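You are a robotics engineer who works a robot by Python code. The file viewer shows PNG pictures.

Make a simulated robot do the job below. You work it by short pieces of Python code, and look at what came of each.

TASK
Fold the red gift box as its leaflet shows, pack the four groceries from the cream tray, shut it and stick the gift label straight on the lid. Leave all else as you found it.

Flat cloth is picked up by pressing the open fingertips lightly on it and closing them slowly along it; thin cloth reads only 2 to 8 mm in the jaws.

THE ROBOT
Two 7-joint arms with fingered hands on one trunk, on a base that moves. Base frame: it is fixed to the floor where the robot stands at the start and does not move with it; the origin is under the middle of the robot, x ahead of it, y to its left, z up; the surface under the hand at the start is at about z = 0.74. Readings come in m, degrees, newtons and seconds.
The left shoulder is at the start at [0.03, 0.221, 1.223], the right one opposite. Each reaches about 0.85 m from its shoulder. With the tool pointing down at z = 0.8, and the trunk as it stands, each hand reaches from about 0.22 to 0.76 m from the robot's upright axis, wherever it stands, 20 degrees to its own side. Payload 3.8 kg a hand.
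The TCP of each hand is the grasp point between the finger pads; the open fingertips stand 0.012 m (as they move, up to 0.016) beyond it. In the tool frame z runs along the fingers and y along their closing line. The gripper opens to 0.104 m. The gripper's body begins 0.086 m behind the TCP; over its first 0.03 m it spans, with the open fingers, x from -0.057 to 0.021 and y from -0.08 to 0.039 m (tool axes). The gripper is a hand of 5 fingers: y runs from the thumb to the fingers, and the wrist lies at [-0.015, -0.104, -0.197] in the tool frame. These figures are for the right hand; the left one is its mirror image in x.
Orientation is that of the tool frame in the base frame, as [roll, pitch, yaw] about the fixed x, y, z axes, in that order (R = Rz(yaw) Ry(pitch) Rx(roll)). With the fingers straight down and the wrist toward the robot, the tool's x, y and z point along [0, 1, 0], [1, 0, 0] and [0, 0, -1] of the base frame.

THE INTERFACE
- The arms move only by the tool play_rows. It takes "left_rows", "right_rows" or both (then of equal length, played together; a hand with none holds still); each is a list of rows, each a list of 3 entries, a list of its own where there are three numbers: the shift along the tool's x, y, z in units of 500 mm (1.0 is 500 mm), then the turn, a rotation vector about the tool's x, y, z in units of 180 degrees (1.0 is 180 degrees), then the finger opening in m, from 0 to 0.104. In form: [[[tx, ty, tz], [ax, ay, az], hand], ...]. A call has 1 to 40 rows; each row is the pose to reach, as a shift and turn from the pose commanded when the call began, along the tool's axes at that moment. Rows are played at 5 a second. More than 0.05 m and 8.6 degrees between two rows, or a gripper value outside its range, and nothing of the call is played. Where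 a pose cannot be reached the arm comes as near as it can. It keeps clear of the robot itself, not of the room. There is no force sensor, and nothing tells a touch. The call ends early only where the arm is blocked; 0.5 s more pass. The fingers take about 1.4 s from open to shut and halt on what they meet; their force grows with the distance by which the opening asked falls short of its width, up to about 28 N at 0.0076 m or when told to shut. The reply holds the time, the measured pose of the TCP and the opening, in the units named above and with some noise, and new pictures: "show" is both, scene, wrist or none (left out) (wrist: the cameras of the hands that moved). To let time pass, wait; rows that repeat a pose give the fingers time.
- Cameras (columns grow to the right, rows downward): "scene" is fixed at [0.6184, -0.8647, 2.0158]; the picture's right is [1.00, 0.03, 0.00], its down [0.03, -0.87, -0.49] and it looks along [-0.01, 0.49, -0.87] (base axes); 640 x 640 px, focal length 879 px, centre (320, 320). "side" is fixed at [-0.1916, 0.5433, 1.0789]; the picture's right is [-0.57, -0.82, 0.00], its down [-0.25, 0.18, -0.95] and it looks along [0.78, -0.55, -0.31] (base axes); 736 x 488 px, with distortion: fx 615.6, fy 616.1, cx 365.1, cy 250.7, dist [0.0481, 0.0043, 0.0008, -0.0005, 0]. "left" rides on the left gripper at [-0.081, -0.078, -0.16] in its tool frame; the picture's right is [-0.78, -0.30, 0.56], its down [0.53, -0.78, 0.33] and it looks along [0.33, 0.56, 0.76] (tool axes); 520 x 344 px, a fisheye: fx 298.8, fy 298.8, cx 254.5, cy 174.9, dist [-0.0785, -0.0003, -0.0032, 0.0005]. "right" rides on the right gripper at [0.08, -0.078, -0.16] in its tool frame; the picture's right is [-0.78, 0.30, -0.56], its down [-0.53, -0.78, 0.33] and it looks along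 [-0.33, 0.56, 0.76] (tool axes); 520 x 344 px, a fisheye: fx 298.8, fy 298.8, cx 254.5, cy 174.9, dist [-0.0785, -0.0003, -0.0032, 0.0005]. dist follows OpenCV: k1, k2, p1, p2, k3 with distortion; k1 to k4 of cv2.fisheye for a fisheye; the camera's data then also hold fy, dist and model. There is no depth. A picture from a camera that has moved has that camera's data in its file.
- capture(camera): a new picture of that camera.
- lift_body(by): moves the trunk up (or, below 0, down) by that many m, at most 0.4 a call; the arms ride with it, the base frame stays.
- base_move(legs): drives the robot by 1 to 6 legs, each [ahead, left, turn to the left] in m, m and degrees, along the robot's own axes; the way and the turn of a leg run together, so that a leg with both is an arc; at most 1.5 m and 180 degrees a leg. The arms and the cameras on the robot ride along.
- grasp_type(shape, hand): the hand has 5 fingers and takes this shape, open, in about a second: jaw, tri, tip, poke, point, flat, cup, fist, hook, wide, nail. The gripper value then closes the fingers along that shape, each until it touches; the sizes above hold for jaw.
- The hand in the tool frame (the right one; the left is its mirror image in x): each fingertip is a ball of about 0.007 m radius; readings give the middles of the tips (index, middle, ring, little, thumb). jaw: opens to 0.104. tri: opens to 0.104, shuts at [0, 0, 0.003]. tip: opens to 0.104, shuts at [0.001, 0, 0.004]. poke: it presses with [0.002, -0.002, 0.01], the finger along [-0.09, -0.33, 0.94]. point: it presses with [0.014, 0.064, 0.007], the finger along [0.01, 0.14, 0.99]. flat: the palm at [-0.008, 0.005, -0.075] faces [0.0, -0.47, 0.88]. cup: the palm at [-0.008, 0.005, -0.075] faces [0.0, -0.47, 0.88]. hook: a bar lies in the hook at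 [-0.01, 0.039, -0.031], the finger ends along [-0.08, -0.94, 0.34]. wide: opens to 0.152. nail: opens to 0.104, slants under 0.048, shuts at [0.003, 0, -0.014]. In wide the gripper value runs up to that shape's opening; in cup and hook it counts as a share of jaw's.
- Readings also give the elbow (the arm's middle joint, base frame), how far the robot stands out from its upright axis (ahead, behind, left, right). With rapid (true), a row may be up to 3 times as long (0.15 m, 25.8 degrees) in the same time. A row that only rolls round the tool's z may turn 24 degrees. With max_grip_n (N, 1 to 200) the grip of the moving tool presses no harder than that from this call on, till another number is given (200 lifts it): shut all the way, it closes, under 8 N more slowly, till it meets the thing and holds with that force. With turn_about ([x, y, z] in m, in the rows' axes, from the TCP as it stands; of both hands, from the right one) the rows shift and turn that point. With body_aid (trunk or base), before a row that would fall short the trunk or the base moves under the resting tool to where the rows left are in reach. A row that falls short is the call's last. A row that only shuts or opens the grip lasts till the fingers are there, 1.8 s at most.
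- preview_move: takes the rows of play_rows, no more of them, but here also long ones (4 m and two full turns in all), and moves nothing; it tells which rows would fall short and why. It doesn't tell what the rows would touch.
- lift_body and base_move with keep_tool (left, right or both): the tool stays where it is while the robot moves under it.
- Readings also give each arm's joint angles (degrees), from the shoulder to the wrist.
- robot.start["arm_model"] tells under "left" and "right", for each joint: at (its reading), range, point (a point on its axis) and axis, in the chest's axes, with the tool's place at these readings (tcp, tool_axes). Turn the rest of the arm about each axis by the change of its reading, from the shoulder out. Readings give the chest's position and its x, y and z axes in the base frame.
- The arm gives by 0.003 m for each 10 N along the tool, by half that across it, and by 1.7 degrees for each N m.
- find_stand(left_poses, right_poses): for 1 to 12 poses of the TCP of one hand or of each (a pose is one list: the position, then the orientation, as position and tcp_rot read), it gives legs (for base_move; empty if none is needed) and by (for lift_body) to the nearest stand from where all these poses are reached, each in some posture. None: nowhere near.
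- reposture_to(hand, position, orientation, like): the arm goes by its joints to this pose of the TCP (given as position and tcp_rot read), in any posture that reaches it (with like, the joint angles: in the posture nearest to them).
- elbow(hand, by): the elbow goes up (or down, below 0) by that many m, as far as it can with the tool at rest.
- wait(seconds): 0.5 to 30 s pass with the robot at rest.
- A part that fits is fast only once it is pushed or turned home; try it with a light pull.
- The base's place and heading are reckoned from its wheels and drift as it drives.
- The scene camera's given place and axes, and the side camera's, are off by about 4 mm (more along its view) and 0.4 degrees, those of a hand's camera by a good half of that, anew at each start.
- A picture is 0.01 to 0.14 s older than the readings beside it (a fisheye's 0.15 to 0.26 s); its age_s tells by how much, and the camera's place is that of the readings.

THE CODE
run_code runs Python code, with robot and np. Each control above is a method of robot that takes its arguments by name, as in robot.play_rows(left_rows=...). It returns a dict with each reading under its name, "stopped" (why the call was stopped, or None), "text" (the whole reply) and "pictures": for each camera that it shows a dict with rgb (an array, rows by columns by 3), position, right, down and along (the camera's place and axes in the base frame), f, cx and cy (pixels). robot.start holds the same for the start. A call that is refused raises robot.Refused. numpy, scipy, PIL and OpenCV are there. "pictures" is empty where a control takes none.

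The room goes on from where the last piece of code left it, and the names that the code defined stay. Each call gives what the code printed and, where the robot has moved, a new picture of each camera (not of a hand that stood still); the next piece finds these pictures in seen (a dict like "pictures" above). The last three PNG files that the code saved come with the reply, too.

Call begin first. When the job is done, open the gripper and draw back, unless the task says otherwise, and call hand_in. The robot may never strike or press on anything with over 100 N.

Request:
begin()

```text
The code runs in /workdir/runs/start0.
clock: 0.0
left_position: [0.4446, 0.1074, 1.0325]
left_tcp_rot: [-180.0, 0.0, 90.0]
left_grip_width: 0.1037
left_shape: jaw
left_fingertips: [[-0.0054, 0.058, 0.0027], [0.0109, 0.0591, 0.0035], [0.0274, 0.0599, 0.0], [0.0432, 0.0569, -0.019], [0.0002, -0.06, 0.0018]]
left_joint angles: [29.0, 6.8, -21.5, 128.1, 1.9, -114.4, 23.3]
left_elbow: [0.1789, 0.2457, 0.972]
right_position: [0.387, -0.2631, 1.0337]
right_tcp_rot: [179.9, 0.0, 90.0]
right_grip_width: 0.1034
right_shape: jaw
right_fingertips: [[0.0057, 0.058, 0.0037], [-0.0111, 0.0594, 0.0043], [-0.0272, 0.0598, -0.0005], [-0.0432, 0.0575, -0.0188], [-0.0002, -0.0588, 0.0022]]
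right_joint angles: [34.2, 92.0, -28.6, 142.0, 62.0, -67.5, 57.3]
right_elbow: [0.0547, -0.511, 1.2311]
trunk travel left (down, up): [-0.296, 0.16]
robot x, y, heading: [0.0009, -0.0009, 0.0]
stands out: [0.522, 0.316, 0.309, 0.581]
chest position: [-0.0104, -0.0001, 1.2249]
chest axes: [[0.9976, 0.0, -0.0689], [0.0, 1.0, 0.0001], [0.0689, -0.0001, 0.9976]]
at 0 s; pictures: scene, right, left, side
```

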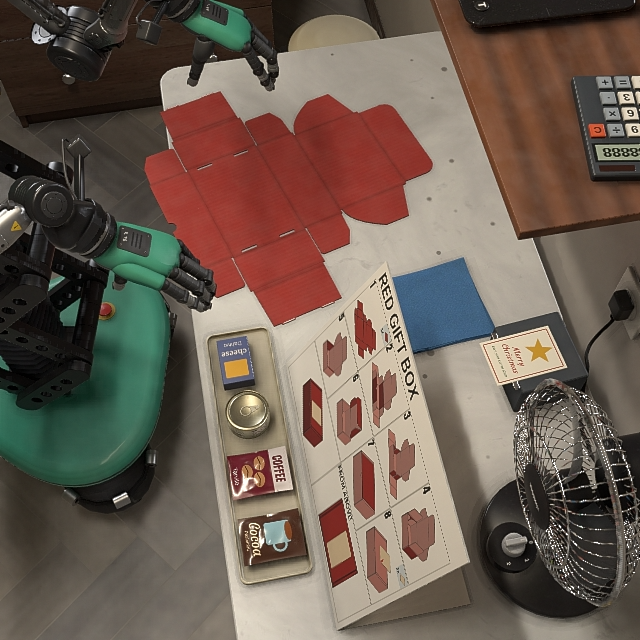

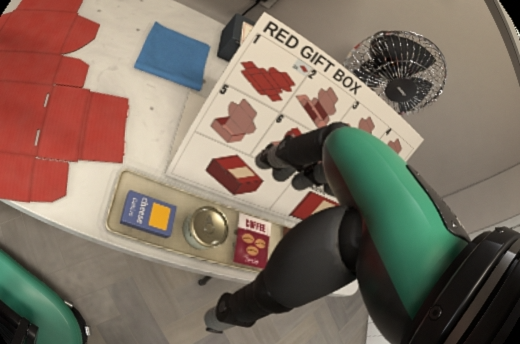

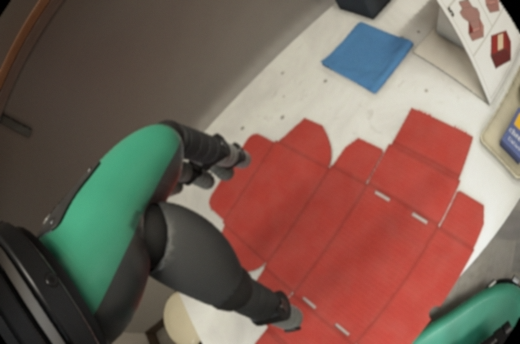

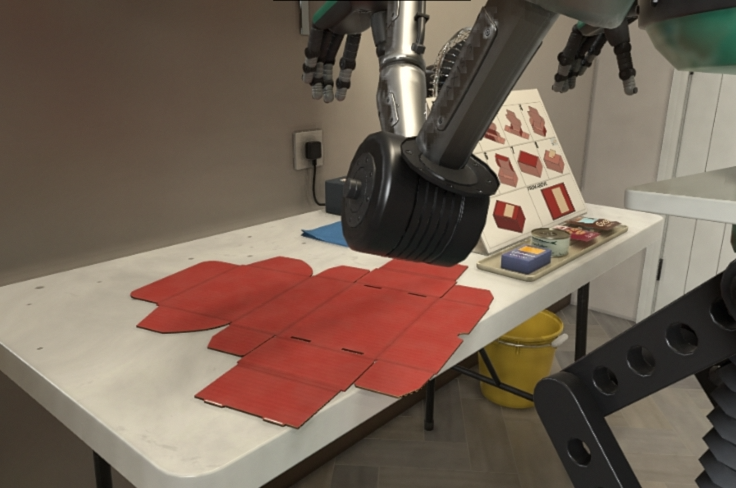

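```python
from PIL import Image
import cv2, time
print(robot.start.keys())
print(robot.start['pictures']['scene'].keys())
for k,p in robot.start['pictures'].items():
    print(k, {a:(b if a!='rgb' else b.shape) for a,b in p.items()})
print(robot.start['arm_model'])
def crop(p, box, s, name):
    im = Image.fromarray(p['rgb'] if isinstance(p,dict) else p).crop(box)
    im = im.resize((int(im.width*s), int(im.height*s)), Image.LANCZOS)
    im.save(name)
S=robot.start['pictures']
im=Image.fromarray(S['scene']['rgb']).crop((270,250,490,640)).rotate(90,expand=True)
im=im.resize((im.width*4,im.height*4),Image.LANCZOS); im.save('a.png')
crop(S['scene'],(130,70,450,340),4,'b.png')
```

```text
dict_keys(['stopped', 'text', 'clock', 'left_position', 'left_tcp_rot', 'left_grip_width', 'left_shape', 'left_fingertips', 'left_joint angles', 'left_elbow', 'right_position', 'right_tcp_rot', 'right_grip_width', 'right_shape', 'right_fingertips', 'right_joint angles', 'right_elbow', 'trunk travel left (down, up)', 'robot x, y, heading', 'stands out', 'chest position', 'chest axes', 'pictures', 'arm_model'])
dict_keys(['position', 'right', 'down', 'along', 'f', 'cx', 'cy', 'age_s', 'rgb'])
scene {'position': array([ 0.6184, -0.8647,  2.0158]), 'right': array([0.9995, 0.0307, 0.    ]), 'down': array([ 0.0268, -0.8721, -0.4886]), 'along': array([-0.015 ,  0.4884, -0.8725]), 'f': 879.2, 'cx': 320.0, 'cy': 320.0, 'age_s': 0.042, 'rgb': (640, 640, 3)}
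right {'position': array([ 0.3108, -0.1818,  1.1934]), 'right': array([ 0.2989, -0.7753,  0.5564]), 'down': array([-0.7764, -0.5366, -0.3306]), 'along': array([ 0.5549, -0.3332, -0.7623]), 'f': 298.8, 'cx': 254.5, 'cy': 174.9, 'fy': 298.8, 'dist': array([-0.0785, -0.0003, -0.0032,  0.0005]), 'model': 'fisheye', 'age_s': 0.239, 'rgb': (344, 520, 3)}
left {'position': array([0.367 , 0.028 , 1.1908]), 'right': array([-0.2955, -0.7762, -0.5569]), 'down': array([-0.7775,  0.5341, -0.332 ]), 'along': array([ 0.5552,  0.3349, -0.7613]), 'f': 298.8, 'cx': 254.5, 'cy': 174.9, 'fy': 298.8, 'dist': array([-0.0785, -0.0003, -0.0032,  0.0005]), 'model': 'fisheye', 'age_s': 0.207, 'rgb': (344, 520, 3)}
side {'position': array([-0.1916,  0.5433,  1.0789]), 'right': array([-0.5735, -0.8192,  0.    ]), 'down': array([-0.2509,  0.1756, -0.952 ]), 'along': array([ 0.7798, -0.546 , -0.3062]), 'f': 615.6, 'cx': 365.1, 'cy': 250.7, 'fy': 616.1, 'dist': array([ 0.0481,  0.0043,  0.0008, -0.0005,  0.    ]), 'model': 'radial', 'age_s': 0.039, 'rgb': (488, 736, 3)}
{'left': {'at': [28.98, 6.8, -21.55, 128.05, 1.95, -114.43, 23.29], 'range': [[-66.0, 170.0], [-23.0, 147.0], [-147.0, 147.0], [2.0, 144.0], [-164.0, 164.0], [-115.0, 115.0], [-172.0, 172.0]], 'point': [[0.0398, 0.1522, 0.0002], [0.0398, 0.2212, 0.0002], [0.082, 0.2316, -0.0759], [0.205, 0.2449, -0.2412], [0.2693, 0.2033, -0.1636], [0.3497, 0.123, 0.0283], [0.3858, 0.123, -0.0132]], 'axis': [[0.0, -1.0, 0.0001], [0.8747, 0.0, 0.4847], [-0.4813, -0.1183, 0.8685], [-0.2679, -0.9236, -0.2742], [-0.3605, 0.3601, -0.8604], [-0.2982, -0.9186, -0.2595], [-0.6556, -0.0005, 0.7551]], 'slides': [False, False, False, False, False, False, False], 'tcp': [0.4675, 0.1081, -0.1612], 'tool_axes': [[-0.0004, 1.0, 0.0003], [0.9976, 0.0003, 0.0691], [0.0691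, 0.0004, -0.9976]]}, 'right': {'at': [34.21, 91.99, -28.58, 142.04, 61.97, -67.52, 57.34], 'range': [[-66.0, 170.0], [-23.0, 147.0], [-147.0, 147.0], [2.0, 144.0], [-164.0, 164.0], [-115.0, 115.0], [-172.0, 172.0]], 'point': [[0.0398, -0.152, 0.0003], [0.0398, -0.221, 0.0003], [0.0381, -0.3086, 0.0028], [0.0635, -0.5133, 0.0116], [0.1522, -0.4503, 0.0184], [0.2922, -0.2768, 0.0269], [0.3282, -0.2768, -0.0147]], 'axis': [[0.0, -1.0, 0.0001], [-0.8269, 0.0, -0.5624], [-0.0195, -0.9994, 0.0287], [-0.0981, 0.0305, 0.9947], [0.6275, 0.7777, 0.038], [0.6358, -0.5399, 0.5516], [0.6553, 0.0, -0.7554]], 'slides': [False, False, False, False, False, False, False], 'tcp': [0.4099, -0.2618, -0.1627], 'tool_axes': [[0.0003, 1.0, 0.0002], [0.9976, -0.0003, 0.0687], [0.0687, 0.0002, -0.9976]]}}
at 0 s; pictures: a.png, b.png
```

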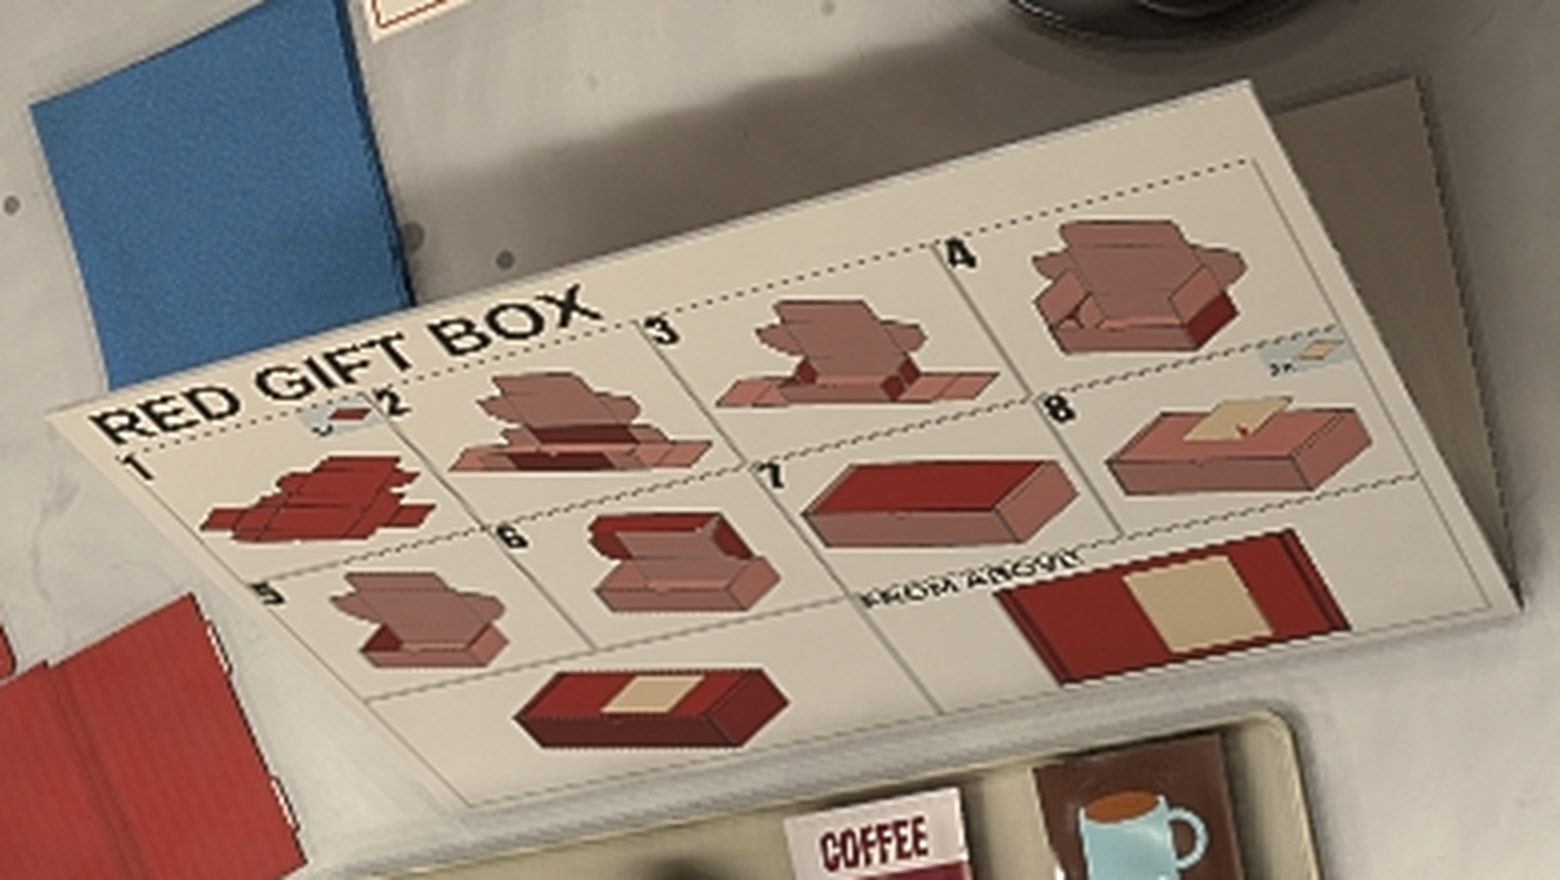

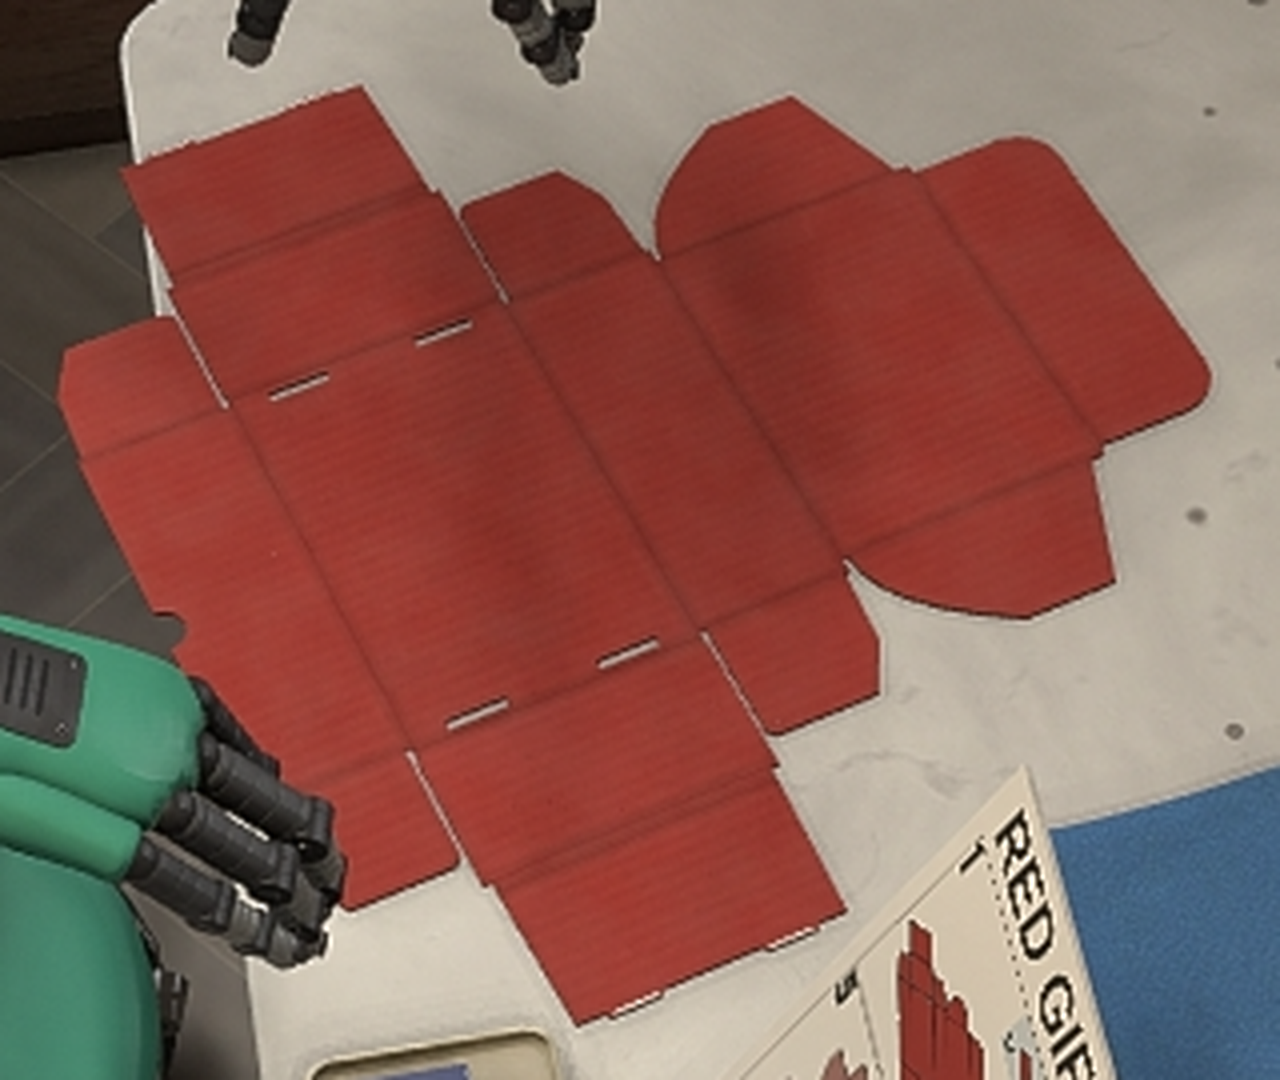

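```python
lib = r'''
import numpy as np, cv2, time
from PIL import Image, ImageDraw
from scipy.spatial.transform import Rotation as Rot, Slerp
np.set_printoptions(precision=4, suppress=True, linewidth=160)
A=lambda *a: np.array(a[0] if len(a)==1 else a,dtype=float)
def unit(v): v=np.array(v,float); return v/np.linalg.norm(v)
def camR(p): return np.array([p['right'],p['down'],p['along']],float)
def proj(p,P):
    P=np.atleast_2d(np.array(P,float)); c=(P-p['position'])@camR(p).T
    m=p.get('model')
    if m=='fisheye':
        r=np.hypot(c[:,0],c[:,1]); th=np.arctan2(r,c[:,2]); k=p['dist']
        td=th*(1+k[0]*th**2+k[1]*th**4+k[2]*th**6+k[3]*th**8)
        td=np.where(th>1.45,10,td)
        s=td/np.maximum(r,1e-9); x=c[:,0]*s; y=c[:,1]*s
    else:
        z=np.where(c[:,2]>1e-3,c[:,2],1e-3)
        x=c[:,0]/z; y=c[:,1]/z
        if m=='radial':
            k1,k2,p1,p2,k3=p['dist']; r2=x*x+y*y; d=1+k1*r2+k2*r2**2+k3*r2**3
            x,y=x*d+2*p1*x*y+p2*(r2+2*x*x), y*d+p1*(r2+2*y*y)+2*p2*x*y
    return np.stack([p['f']*x+p['cx'],p.get('fy',p['f'])*y+p['cy']],1)
def ray(p,uv):
    x=(uv[0]-p['cx'])/p['f']; y=(uv[1]-p['cy'])/p.get('fy',p['f']); m=p.get('model')
    if m=='fisheye':
        td=np.hypot(x,y); th=td; k=p['dist']
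        for _ in range(20): th=td/(1+k[0]*th**2+k[1]*th**4+k[2]*th**6+k[3]*th**8)
        d=np.array([x/max(td,1e-9)*np.sin(th),y/max(td,1e-9)*np.sin(th),np.cos(th)])
    elif m=='radial':
        k1,k2,p1,p2,k3=p['dist']; x0,y0=x,y
        for _ in range(20):
            r2=x*x+y*y; dd=1+k1*r2+k2*r2**2+k3*r2**3
            x,y=(x0-2*p1*x*y-p2*(r2+2*x*x))/dd,(y0-p1*(r2+2*y*y)-2*p2*x*y)/dd
        d=np.array([x,y,1.])
    else: d=np.array([x,y,1.])
    return unit(d@camR(p))
def onplane(p,uv,P0,n):
    d=ray(p,uv); o=np.array(p['position']); return o+d*np.dot(A(P0)-o,n)/np.dot(d,n)
def onz(p,uv,z): return onplane(p,uv,[0,0,z],A(0,0,1))
def tri(obs):
    M=np.zeros((3,3)); b=np.zeros(3)
    for p,uv in obs:
        d=ray(p,uv); Q=np.eye(3)-np.outer(d,d); M+=Q; b+=Q@p['position']
    X=np.linalg.solve(M,b)
    return X,[float(np.linalg.norm(np.cross(X-p['position'],ray(p,uv)))) for p,uv in obs]
def rect(p,O,U,V,w,h,res):
    # picture of plane O+u*U+v*V, u to the right, v downward
    u,v=np.meshgrid(np.arange(int(w/res))*res,np.arange(int(h/res))*res)
    P=A(O)+u.reshape(-1,1)*A(U)+v.reshape(-1,1)*A(V)
    uv=proj(p,P).astype(np.float32)
    return cv2.remap(p['rgb'],uv[:,0].reshape(u.shape),uv[:,1].reshape(u.shape),cv2.INTER_CUBIC)
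def top(p,x0,x1,y0,y1,z,res=0.0006,name='a.png',grid=0.05):
    # x up, y to the left
    im=Image.fromarray(rect(p,[x1,y1,z],[0,-1,0],[-1,0,0],y1-y0,x1-x0,res)); d=ImageDraw.Draw(im,'RGBA')
    if grid:
        for x in np.arange(np.ceil(x0/grid)*grid,x1,grid):
            d.line([(0,(x1-x)/res),(im.width,(x1-x)/res)],fill=(0,255,255,70)); d.text((2,(x1-x)/res),'%.2f'%x,fill=(255,255,0,255))
        for y in np.arange(np.ceil(y0/grid)*grid,y1,grid):
            d.line([((y1-y)/res,0),((y1-y)/res,im.height)],fill=(0,255,255,70)); d.text(((y1-y)/res+2,2),'%.2f'%y,fill=(255,255,0,255))
    if name: im.save(name)
    return im
def crop(p, box, s, name=None, ticks=True):
    im = Image.fromarray(p['rgb'] if isinstance(p,dict) else p).crop(box)
    im = im.resize((int(im.width*s), int(im.height*s)), Image.LANCZOS)
    if ticks:
        d=ImageDraw.Draw(im,'RGBA'); st=20 if s>=3 else 50
        for x in range((box[0]//st+1)*st,box[2],st):
            X=(x-box[0]+.5)*s; d.line([(X,0),(X,8)],fill=(255,255,0,255)); d.text((X+2,6),str(x),fill=(255,255,0,255))
        for y in range((box[1]//st+1)*st,box[3],st):
            Y=(y-box[1]+.5)*s; d.line([(0,Y),(8,Y)],fill=(255,255,0,255)); d.text((10,Y-4),str(y),fill=(255,255,0,255))
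    if name: im.save(name)
    return im
def rpy2R(r): return Rot.from_euler('xyz',r,degrees=True).as_matrix()
def R2rpy(R): return Rot.from_matrix(R).as_euler('xyz',degrees=True)
def rotv(ax,deg): return Rot.from_rotvec(unit(ax)*np.radians(deg)).as_matrix()
'''
open('lib1.py','w').write(lib); exec(lib)
top(S['scene'],0.2,1.05,-0.65,0.55,0.74,0.001,'a.png')
top(S['side'],0.2,0.9,-0.3,0.5,0.74,0.0008,'b.png')
top(S['left'],0.2,0.9,-0.3,0.5,0.74,0.0008,'c.png')
```

```text
at 0 s; pictures: a.png, b.png, c.png
```

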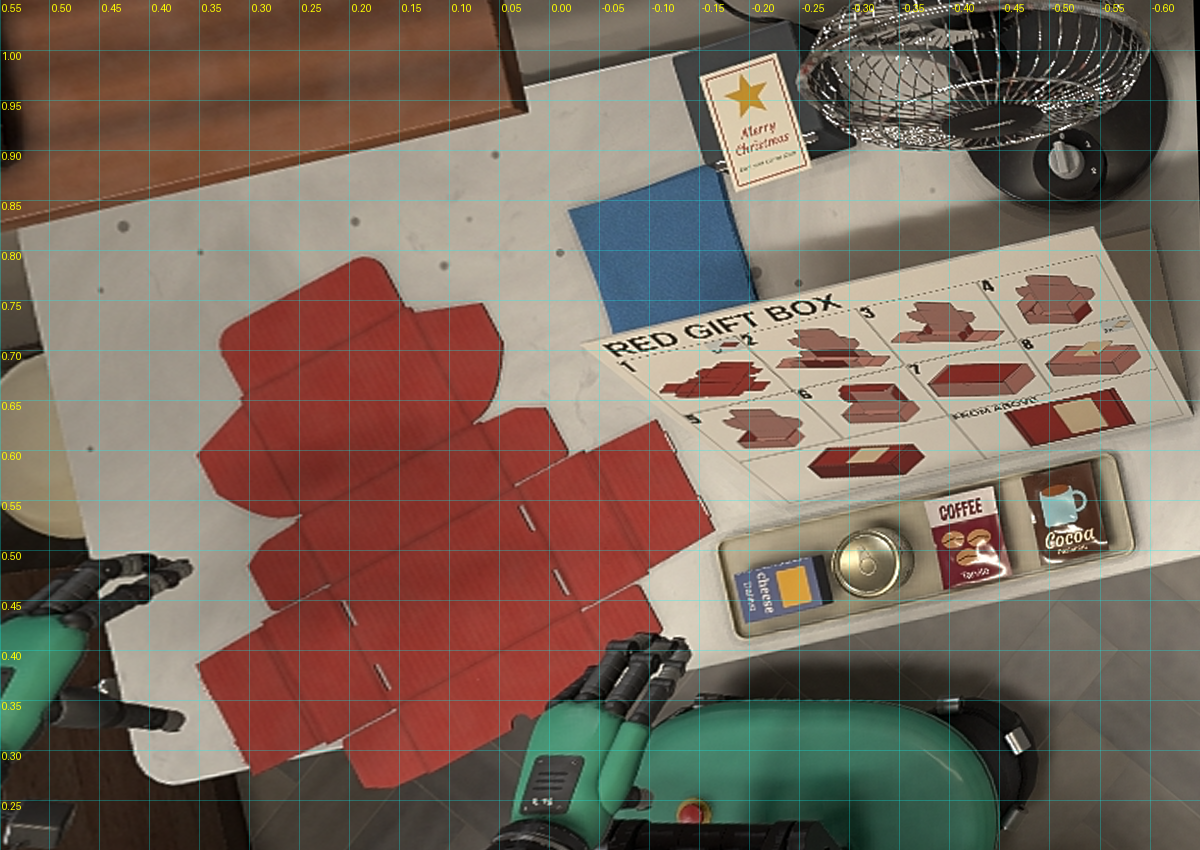

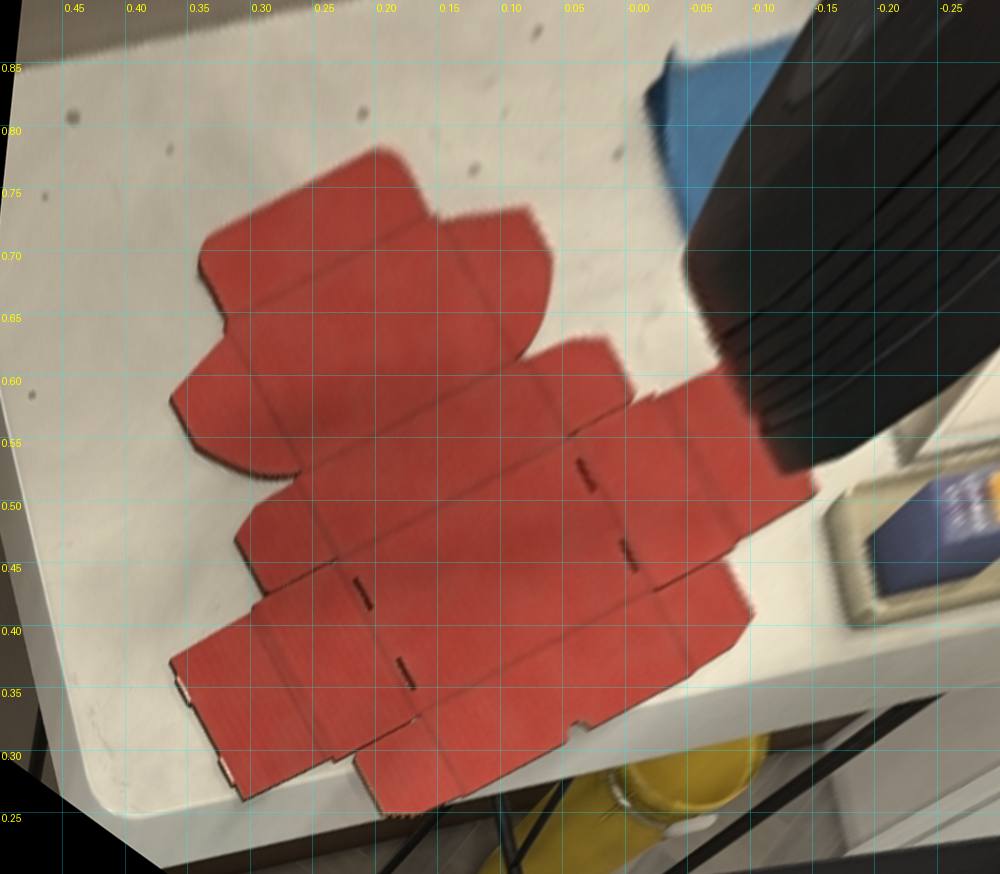

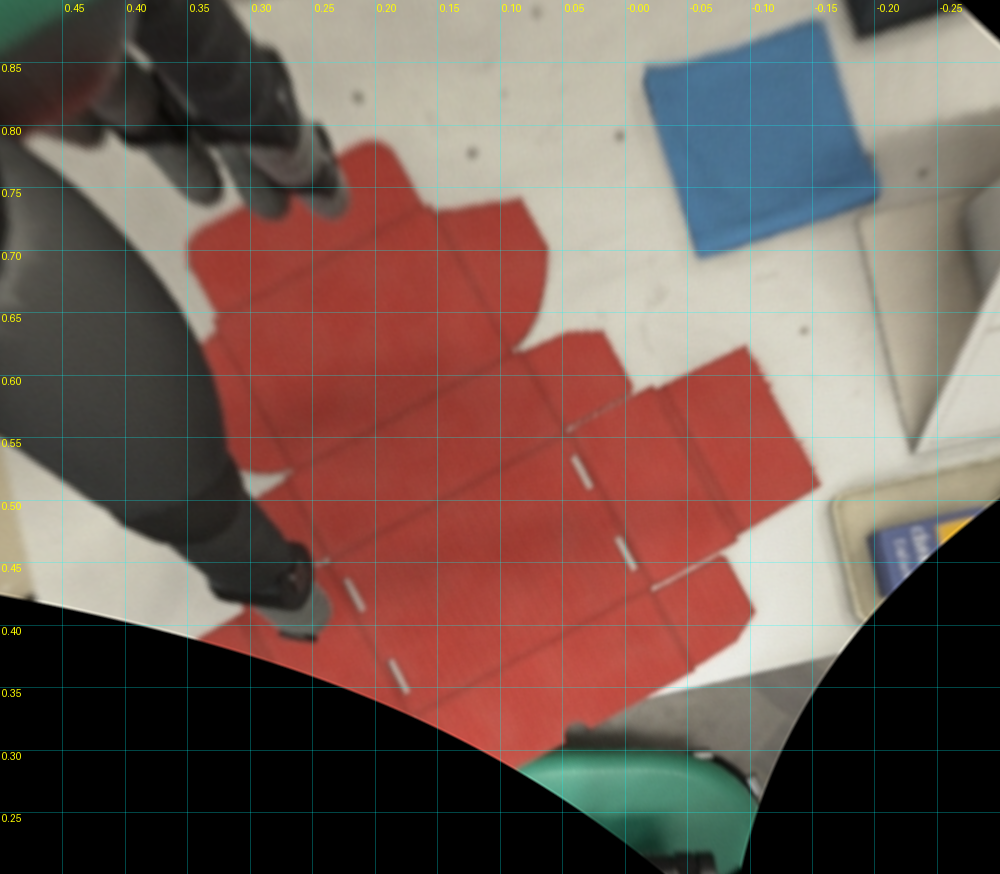

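```python
lib2 = r'''
cmd={}; last={}
def sync(r,hands=('left','right'),grip=False):
    for h in hands:
        g=cmd[h][2] if (h in cmd and not grip) else min(0.104,max(0,r[h+'_grip_width']))
        cmd[h]=[A(r[h+'_position']),rpy2R(r[h+'_tcp_rot']),g]
def upd(r):
    last.update({k:v for k,v in r.items() if k!='pictures'}); return r
def meas(h): return A(last[h+'_position']),rpy2R(last[h+'_tcp_rot'])
def tips(h):
    p,R=meas(h); return p+A(last[h+'_fingertips'])@R.T
def status(hs=('left','right')):
    for h in hs:
        p,R=meas(h); e=p-cmd[h][0]; er=np.degrees(Rot.from_matrix(R@cmd[h][1].T).as_rotvec())
        print(h[0].upper(),'p',p,'rpy',np.round(last[h+'_tcp_rot'],1),'g',last[h+'_grip_width'],'err mm',np.round(e*1000,1),'deg',np.round(er,1),'J',np.round(last[h+'_joint angles']).astype(int).tolist())
def interp(a,b,t):
    d=Rot.from_matrix(a[1].T@b[1]).as_rotvec()
    return [a[0]+(b[0]-a[0])*t, a[1]@Rot.from_rotvec(d*t).as_matrix(), a[2]+(b[2]-a[2])*t]
def nsteps(a,b,v,w):
    return int(max(1,np.ceil(np.linalg.norm(b[0]-a[0])/v-1e-6),np.ceil(np.degrees(Rot.from_matrix(a[1].T@b[1]).magnitude())/w-1e-6)))
def fill(prev,wp):
    wp=list(wp)+[None]*(3-len(wp))
    return [A(wp[0]) if wp[0] is not None else prev[0], wp[1] if wp[1] is not None else prev[1], float(wp[2]) if wp[2] is not None else prev[2]]
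def torows(c,poses):
    return [[(c[1].T@(p-c[0])/0.5).tolist(),(Rot.from_matrix(c[1].T@R).as_rotvec()/np.pi).tolist(),float(g)] for p,R,g in poses]
def plan(left=None,right=None,v=0.03,w=7):
    W={h:x for h,x in (('left',left),('right',right)) if x is not None}
    n=max(len(x) for x in W.values()); cur={h:list(cmd[h]) for h in W}; out={h:[] for h in W}
    for i in range(n):
        nx={h:(fill(cur[h],W[h][i]) if i<len(W[h]) else cur[h]) for h in W}
        k=max(nsteps(cur[h],nx[h],v,w) for h in W)
        for h in W:
            out[h]+=[interp(cur[h],nx[h],(j+1)/k) for j in range(k)]
        cur=nx
    return out
def move(left=None,right=None,v=0.03,w=7,show=None,quiet=False,**kw):
    out=plan(left,right,v,w); n=len(next(iter(out.values()))); i=0
    while i<n:
        j=min(n,i+40)
        while j>i+1 and any(np.degrees(Rot.from_matrix(cmd[h][1].T@q[1]).magnitude())>170 for h in out for q in out[h][i:j]): j-=1
        args={h+'_rows':torows(cmd[h],out[h][i:j]) for h in out}
        if show and j==n: args['show']=show
        r=upd(robot.play_rows(**args,**kw))
        if r['stopped']:
            print('STOPPED:',r['stopped'],'| rows',i,j,'of',n)
            for h in out: cmd[h][2]=out[h][j-1][2]
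            sync(r,list(out)); status(list(out)); return r
        for h in out: cmd[h]=list(out[h][j-1])
        i=j
    if not quiet: status(list(out))
    return r
def preview(left=None,right=None,v=0.1,w=25):
    out=plan(left,right,v,w)
    r=robot.preview_move(**{h+'_rows':torows(cmd[h],out[h]) for h in out}); return r
def cap(c):
    r=robot.capture(camera=c); upd(r); return r['pictures'][c]
def shape(h,s):
    r=upd(robot.grasp_type(shape=s,hand=h)); cmd[h][2]=0.152 if s=='wide' else 0.104; return r
def Rzy(z,y):
    z=unit(z); y=unit(A(y)-np.dot(y,z)*z); return np.stack([np.cross(y,z),y,z],1)
def Rdown(yaw,tilt=0,roll=0):
    # tool z down, tool y toward heading yaw; tilt>0 swings the fingertips forward; roll about the heading
    R=Rzy([0,0,-1],[1,0,0]); return rotv([0,0,1],yaw)@rotv([1,0,0],roll)@rotv([0,1,0],-tilt)@R
CAMP={'left':A(-0.081,-0.078,-0.16),'right':A(0.08,-0.078,-0.16)}
CAMR={}
for h in ('left','right'):
    p=robot.start['pictures'][h]; R=rpy2R(robot.start[h+'_tcp_rot'])
    CAMR[h]=camR(p)@R; CAMP[h]=R.T@(p['position']-A(robot.start[h+'_position']))
'''
open('lib2.py','w').write(lib2); exec(lib2)
upd(robot.start); sync(robot.start,grip=True)
cmd['left'][2]=cmd['right'][2]=0.104
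print(CAMP,CAMR)
crop(S['side'],(100,230,520,440),3.5,'a.png')
crop(S['left'],(190,0,520,344),3.5,'b.png')
crop(S['right'],(0,0,330,280),3.5,'c.png')
```

```text
{'left': array([-0.0794, -0.0776, -0.1583]), 'right': array([ 0.0813, -0.0759, -0.1598])} {'left': array([[-0.7762, -0.2955,  0.5569],
       [ 0.5341, -0.7775,  0.332 ],
       [ 0.3349,  0.5552,  0.7613]]), 'right': array([[-0.7753,  0.2999, -0.5559],
       [-0.5366, -0.777 ,  0.3292],
       [-0.3332,  0.5536,  0.7633]])}
at 0 s; pictures: a.png, b.png, c.png
```

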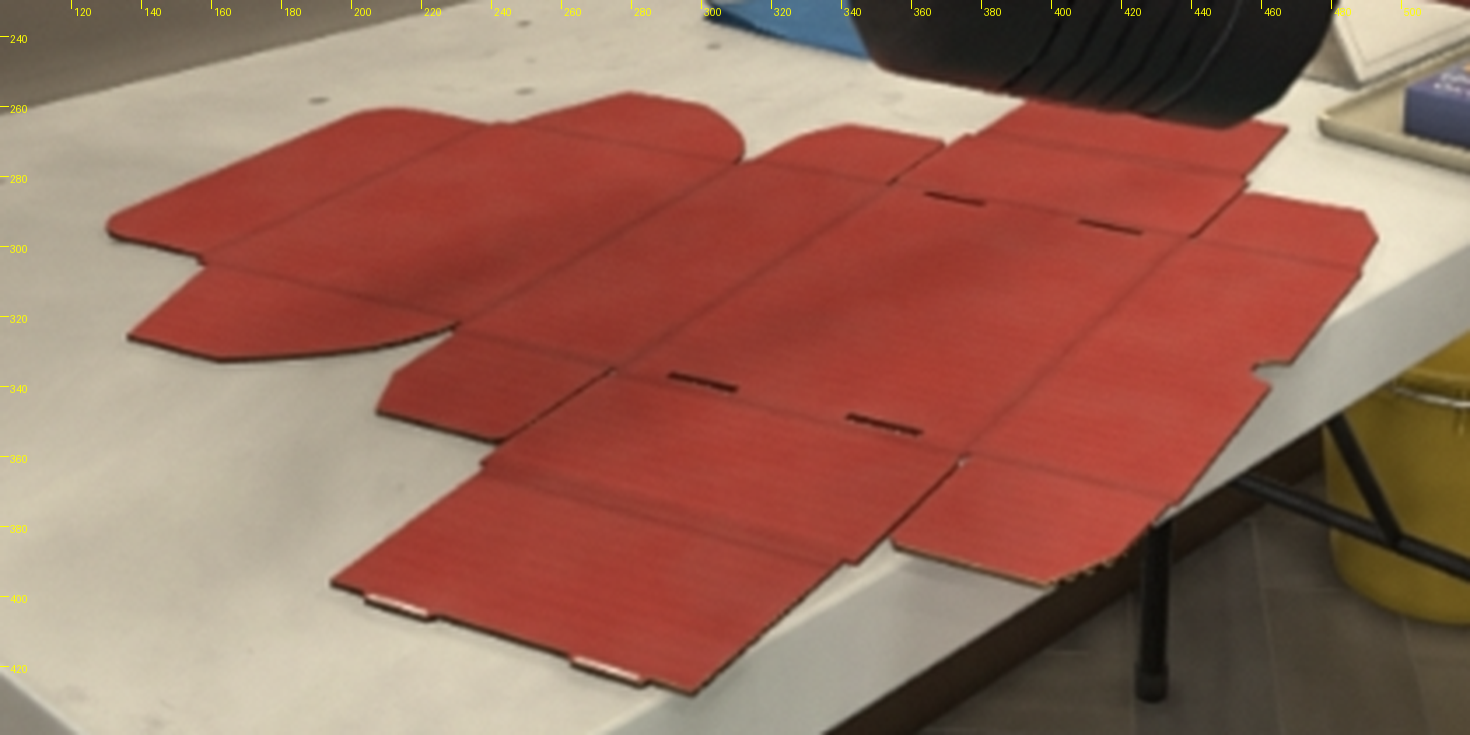

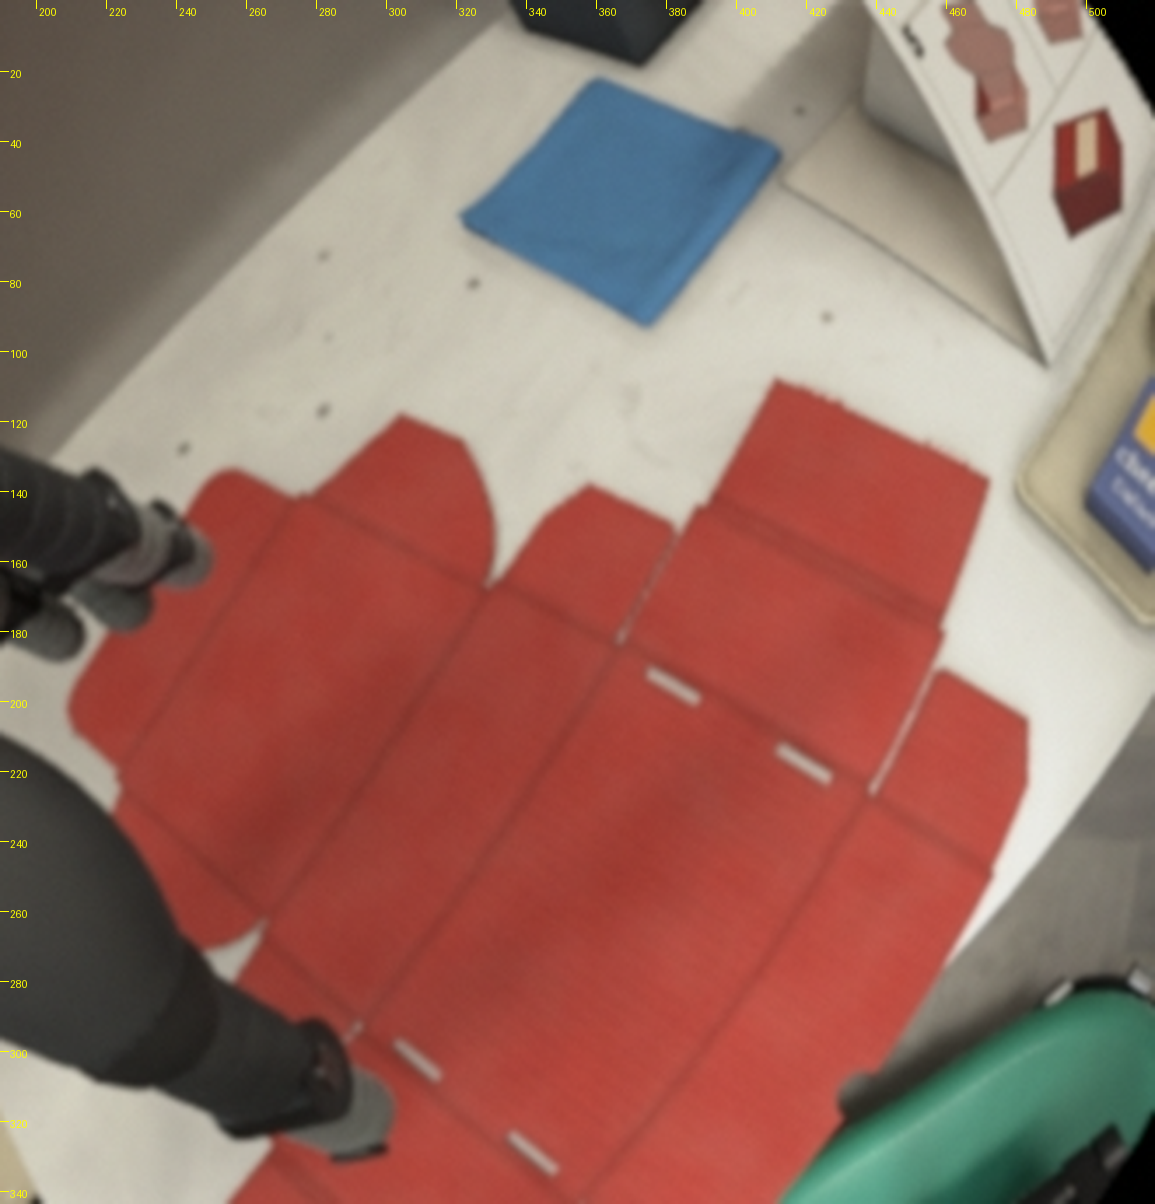

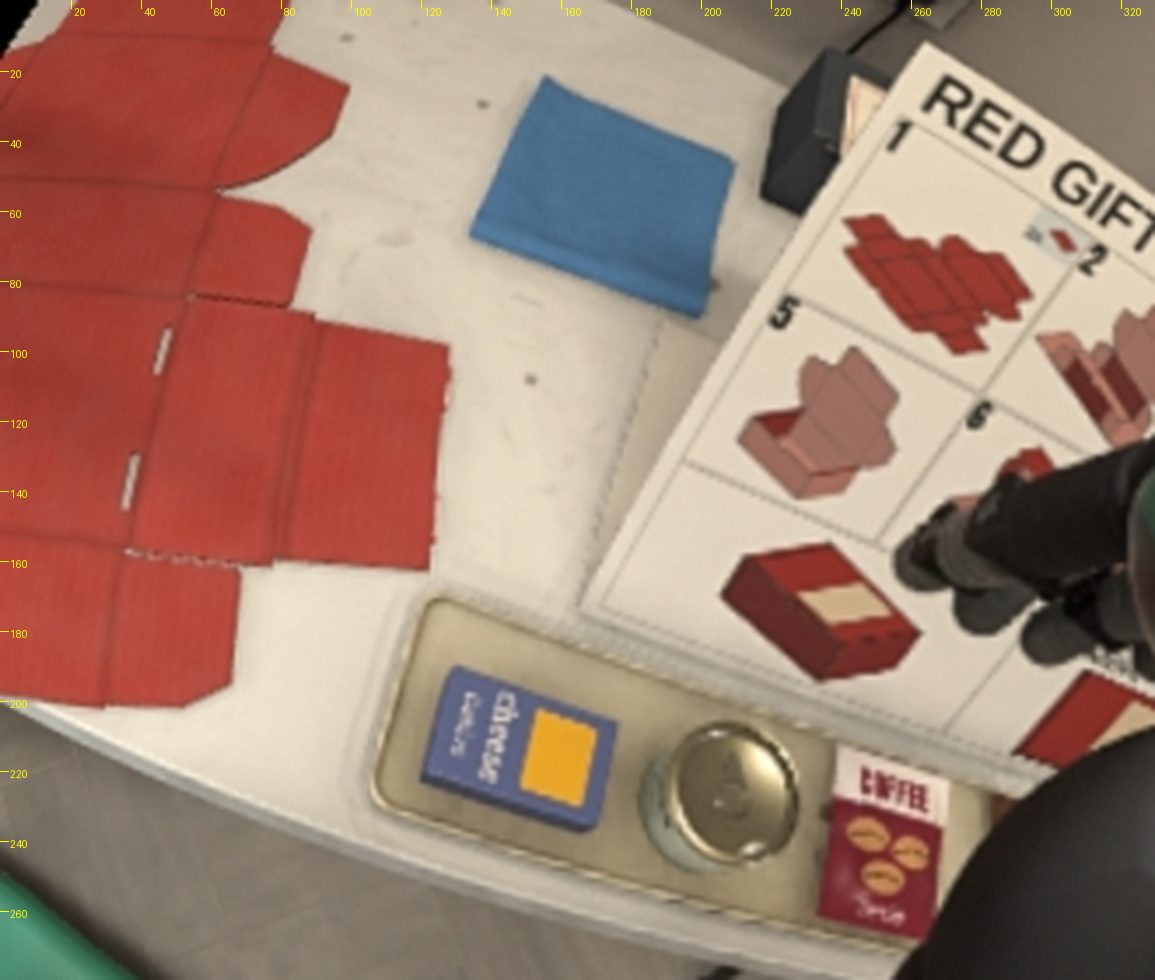

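```python
def px(box,s): return lambda X,Y:(box[0]+X/s-.5,box[1]+Y/s-.5)
a=px((130,70),4); l=px((190,0),3.5); r_=px((0,0),3.5); sd=px((100,230),3.5)
F={'LF':[(S['scene'],a(299,386)),(S['left'],l(533,1153)),(S['side'],sd(884,424))],
'LB':[(S['scene'],a(443,333)),(S['left'],l(418,1061)),(S['side'],sd(703,382))],
'RF':[(S['scene'],a(478,714)),(S['left'],l(804,764)),(S['side'],sd(1110,227)),(S['right'],r_(131,481))],
'RB':[(S['scene'],a(629,654)),(S['left'],l(673,686)),(S['side'],sd(955,199)),(S['right'],r_(163,351))],
'leafTL':[(S['scene'],(386.5,262)),(S['right'],r_(924,42))],
'leafBL':[(S['scene'],(289,367)),(S['right'],r_(582,606)),(S['left'],l(1046,365))]}
for k,o in F.items():
    X,e=tri(o); print(k,X,np.round(e,4))
    if len(k)==2:
        for p,uv in o: print('    ',onz(p,uv,0.742))
print(onz(S['scene'],(335,630),0.74))
r=preview(right=[([0.36,-0.33,1.0],Rdown(-10,20))]); print(r['text'])
```

```text
LF [0.3651 0.1761 0.7369] [0.0081 0.0082 0.0033]
     [0.3735 0.1666 0.742 ]
     [0.3592 0.1804 0.742 ]
     [0.3582 0.1772 0.742 ]
LB [0.4297 0.2109 0.7364] [0.0081 0.0088 0.0037]
     [0.4374 0.1999 0.742 ]
     [0.4236 0.2158 0.742 ]
     [0.4217 0.2116 0.742 ]
RF [ 0.4602 -0.0018  0.736 ] [0.0089 0.0022 0.0045 0.0073]
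     [ 0.4686 -0.0119  0.742 ]
     [ 0.4571 -0.0003  0.742 ]
     [0.4523 0.0003 0.742 ]
     [0.4547 0.0023 0.742 ]
RB [0.5251 0.0331 0.7357] [0.009  0.0021 0.0051 0.008 ]
     [0.5327 0.0218 0.742 ]
     [0.5219 0.0348 0.742 ]
     [0.5157 0.0346 0.742 ]
     [0.5183 0.0372 0.742 ]
leafTL [ 0.6914 -0.194   0.9965] [0.0049 0.0049]
leafBL [ 0.5456 -0.2319  0.7283] [0.0031 0.0051 0.005 ]
[ 0.6324 -0.6432  0.74  ]
right hand would fall short: row 1 (row 1: joint 4 at its end (1 is at the shoulder); short by 0.07 m and 20.0 degrees; the last pose is in reach with the trunk moved by 0.1 m; with body_aid the robot looks for a place from which the rows are in reach)
right fingertips at the last pose, as now bent (base frame): [[0.417, -0.333, 1.018], [0.415, -0.35, 1.017], [0.411, -0.366, 1.021], [0.4, -0.379, 1.038], [0.307, -0.319, 0.979]]
at 0 s; pictures: scene, side
```

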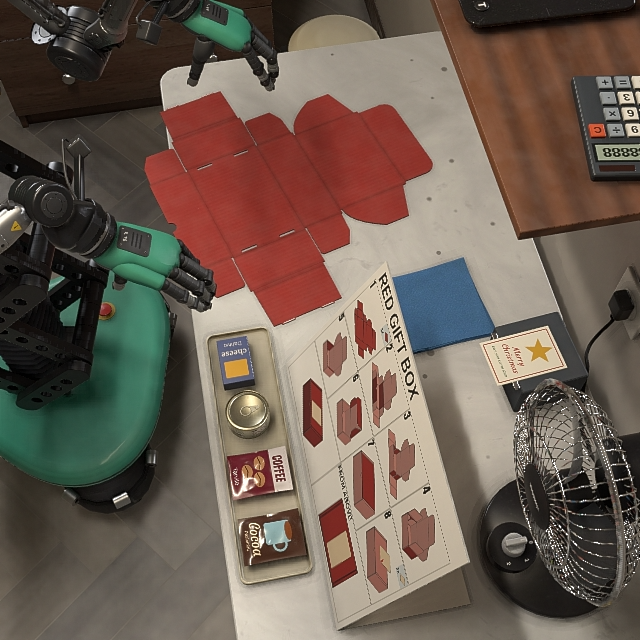

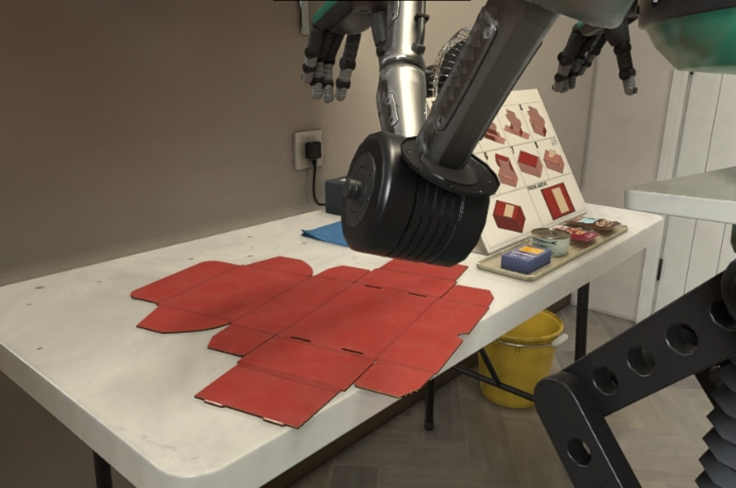

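```python
lib3 = r'''
from scipy.optimize import least_squares
AM=robot.start['arm_model']
def chest(r=None):
    r=r or last; return A(r['chest position']),A(r['chest axes']).T
def _rod(a,t):
    K=np.array([[0,-a[2],a[1]],[a[2],0,-a[0]],[-a[1],a[0],0]]); return np.eye(3)+np.sin(t)*K+(1-np.cos(t))*K@K
_AM={h:dict(at=A(AM[h]['at']),pt=A(AM[h]['point']),ax=np.array([unit(a) for a in AM[h]['axis']]),tcp=A(AM[h]['tcp']),R=Rot.from_matrix(A(AM[h]['tool_axes']).T).as_matrix(),rng=A(AM[h]['range'])) for h in AM}
def fk(h,q,ch=None,full=False):
    m=_AM[h]; cp,cR=ch if ch is not None else chest(); R=cR.copy(); t=cp.copy(); pts=[]; axs=[]
    for i in range(7):
        pts.append(R@m['pt'][i]+t); axs.append(R@m['ax'][i])
        Ri=_rod(m['ax'][i],np.radians(q[i]-m['at'][i])); t=t+R@(m['pt'][i]-Ri@m['pt'][i]); R=R@Ri
    p=R@m['tcp']+t; Rt=R@m['R']
    return (p,Rt,np.array(pts),np.array(axs)) if full else (p,Rt)
def ik(h,p,R,q0=None,ch=None,margin=2,it=60):
    m=_AM[h]; q=A(q0 if q0 is not None else last[h+'_joint angles']); lo=m['rng'][:,0]+margin; hi=m['rng'][:,1]-margin; q=np.clip(q,lo,hi)
    for _ in range(it):
        pp,RR,pts,axs=fk(h,q,ch,True)
        e=np.r_[A(p)-pp,0.3*Rot.from_matrix(R@RR.T).as_rotvec()]
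        if np.linalg.norm(e)<2e-4: break
        J=np.r_[np.cross(axs,pp-pts).T,0.3*axs.T]; free=np.ones(7)
        for k in range(3):
            Jf=J*free; dq=np.degrees(Jf.T@np.linalg.solve(Jf@Jf.T+1e-4*np.eye(6),e))
            bad=((q<=lo+1e-6)&(dq<0))|((q>=hi-1e-6)&(dq>0))
            if not bad.any(): break
            free[bad]=0
        dq*=min(1,15/max(1e-9,np.abs(dq).max())); q=np.clip(q+dq,lo,hi)
    return q,float(np.linalg.norm(e))
def poseforcam(h,cp,look,up=(0,0,1),roll=0):
    al=unit(A(look)-A(cp)); rt=unit(np.cross(al,up)); dn=np.cross(al,rt)
    C=np.array([rt,dn,al])@rotv(al,roll).T
    R=Rot.from_matrix(C.T@CAMR[h]).as_matrix(); return A(cp)-R@CAMP[h],R
'''
open('lib3.py','w').write(lib3); exec(lib3)
for h in ('left','right'): 
    p,R,pts,axs=fk(h,last[h+'_joint angles'],full=True); print(p,R2rpy(R)); print((pts-p)@R); print(axs@R)
for cp,look in [([0.33,-0.42,1.12],[0.66,-0.52,0.82]),([0.36,-0.35,1.1],[0.66,-0.5,0.80]),([0.36,-0.45,1.1],[0.66,-0.6,0.80])]:
  for roll in (0,20,35,50):
    p,R=poseforcam('right',cp,look,roll=roll); print(roll,p,R2rpy(R),ik('right',p,R))
```

```text
[0.4451 0.1083 1.0324] [179.8709   0.0034  90.094 ]
[[ 0.0444 -0.4153 -0.1909]
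 [ 0.1134 -0.4152 -0.1909]
 [ 0.1238 -0.3785 -0.112 ]
 [ 0.137  -0.2675  0.0616]
 [ 0.0953 -0.1979 -0.0113]
 [ 0.015  -0.1044 -0.1972]
 [ 0.015  -0.0713 -0.1533]]
[[-1.     -0.0016  0.0001]
 [-0.0016  0.9068 -0.4215]
 [-0.1178 -0.4188 -0.9004]
 [-0.9234 -0.2874  0.2544]
 [ 0.3602 -0.4194  0.8333]
 [-0.9185 -0.3158  0.238 ]
 [-0.     -0.6018 -0.7986]]
[ 0.3873 -0.2621  1.0341] [-179.9473   -0.0177   89.9785]
[[ 0.1099 -0.3582 -0.1879]
 [ 0.0409 -0.3582 -0.188 ]
 [-0.0467 -0.3597 -0.1906]
 [-0.2514 -0.3337 -0.1977]
 [-0.1884 -0.2447 -0.1984]
 [-0.015  -0.1044 -0.1972]
 [-0.015  -0.0713 -0.1533]]
[[-1.      0.0004 -0.0003]
 [-0.0004 -0.8632  0.5047]
 [-0.9994 -0.0172 -0.0303]
 [ 0.0308 -0.0297 -0.999 ]
 [ 0.7774  0.6289  0.0053]
 [-0.5402  0.672  -0.5065]
 [ 0.      0.6018  0.7986]]
0 [ 0.4455 -0.4518  0.9664] [163.4399 -38.573   65.7308] (array([  85.7207,  108.9577, -108.4793,  116.2835,   13.6365,   -8.2744,  115.1371]), 3.7099390599764764e-05)
20 [ 0.4512 -0.4404  0.9689] [169.4457 -53.0486  48.1842] (array([  98.275 ,  110.1971, -122.625 ,  120.3846,  -11.4484,  -18.1101,  153.6903]), 6.703740868756188e-06)
35 [ 0.4568 -0.4335  0.9729] [-178.4032  -62.3484   27.9911] (array([ 105.2273,  109.9259, -130.863 ,  123.2068,  -15.9641,  -27.3883,  169.5933]), 1.761013851534803e-05)
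50 [ 0.4633 -0.4285  0.9783] [-154.7795  -67.9665   -3.403 ] (array([ 122.8697,  114.5255, -145.    ,  125.9736,   -9.6301,  -35.3331,  170.    ]), 0.004475534500532943)
0 [ 0.4666 -0.3999  0.9448] [164.4359 -38.4673  55.4039] (array([ 51.6579,  99.112 , -81.4184, 123.4596,  -8.9399, -32.9414, 148.9615]), 1.9383409251385145e-05)
20 [ 0.4741 -0.3896  0.9473] [170.6225 -52.711   37.5392] (array([ 65.3924,  94.9576, -97.551 , 125.339 , -14.7019, -45.3652, 170.    ]), 0.00014795100294253376)
35 [ 0.4809 -0.3838  0.9511] [-177.2302  -61.7859   17.248 ] (array([ 117.7256,   98.9008, -145.    ,  128.2193,   -7.8452,  -50.3629,  170.    ]), 0.02262851585169066)
50 [ 0.4882 -0.38    0.9565] [-154.3073  -67.201   -13.5462] (array([ 123.6582,  105.1073, -145.    ,  131.2394,    1.0134,  -52.4858,  170.    ]), 0.05707561699760568)
0 [ 0.4666 -0.4999  0.9448] [164.4359 -38.4673  55.4039] (array([  82.5135,  103.3935, -108.0086,  109.0323,   -3.3155,  -14.2879,  138.5651]), 4.131352178643864e-05)
20 [ 0.4741 -0.4896  0.9473] [170.6225 -52.711   37.5392] (array([  86.8847,  101.9348, -115.554 ,  112.6605,  -17.4811,  -26.269 ,  170.    ]), 5.0745649192877295e-05)
35 [ 0.4809 -0.4838  0.9511] [-177.2302  -61.7859   17.248 ] (array([ 120.5105,  106.2199, -145.    ,  115.0053,  -12.2636,  -33.8185,  170.    ]), 0.001360038804254928)
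50 [ 0.4882 -0.48    0.9565] [-154.3073  -67.201   -13.5462] (array([ 125.2796,  109.8107, -145.    ,  118.968 ,   -1.8936,  -39.8839,  170.    ]), 0.026748413119904328)
at 0 s; pictures: none, as the robot has not moved
```

```python
p,R=poseforcam('right',[0.38,-0.40,1.13],[0.66,-0.55,0.80],roll=0)
print(p); r=preview(right=[(p,R)]); print(r['text'])
if 'fall short' not in r['text']:
    r=move(right=[(p,R)])
    P1=cap('right'); crop(P1,(0,0,520,344),3,'a.png',False)
```

```text
[ 0.4746 -0.4472  0.9665]
every row is in reach
right fingertips at the last pose, as now bent (base frame): [[0.52, -0.482, 0.976], [0.513, -0.493, 0.965], [0.502, -0.505, 0.958], [0.483, -0.519, 0.963], [0.436, -0.403, 0.957]]
R p [ 0.4748 -0.4454  0.9658] rpy [169.6 -37.4  50.9] g 0.1038 err mm [ 0.2  1.8 -0.7] deg [-0.4  0.1  0.3] J [50, 103, -74, 118, 12, -24, 134]
at 2 s; pictures: scene, right, side, a.png
```

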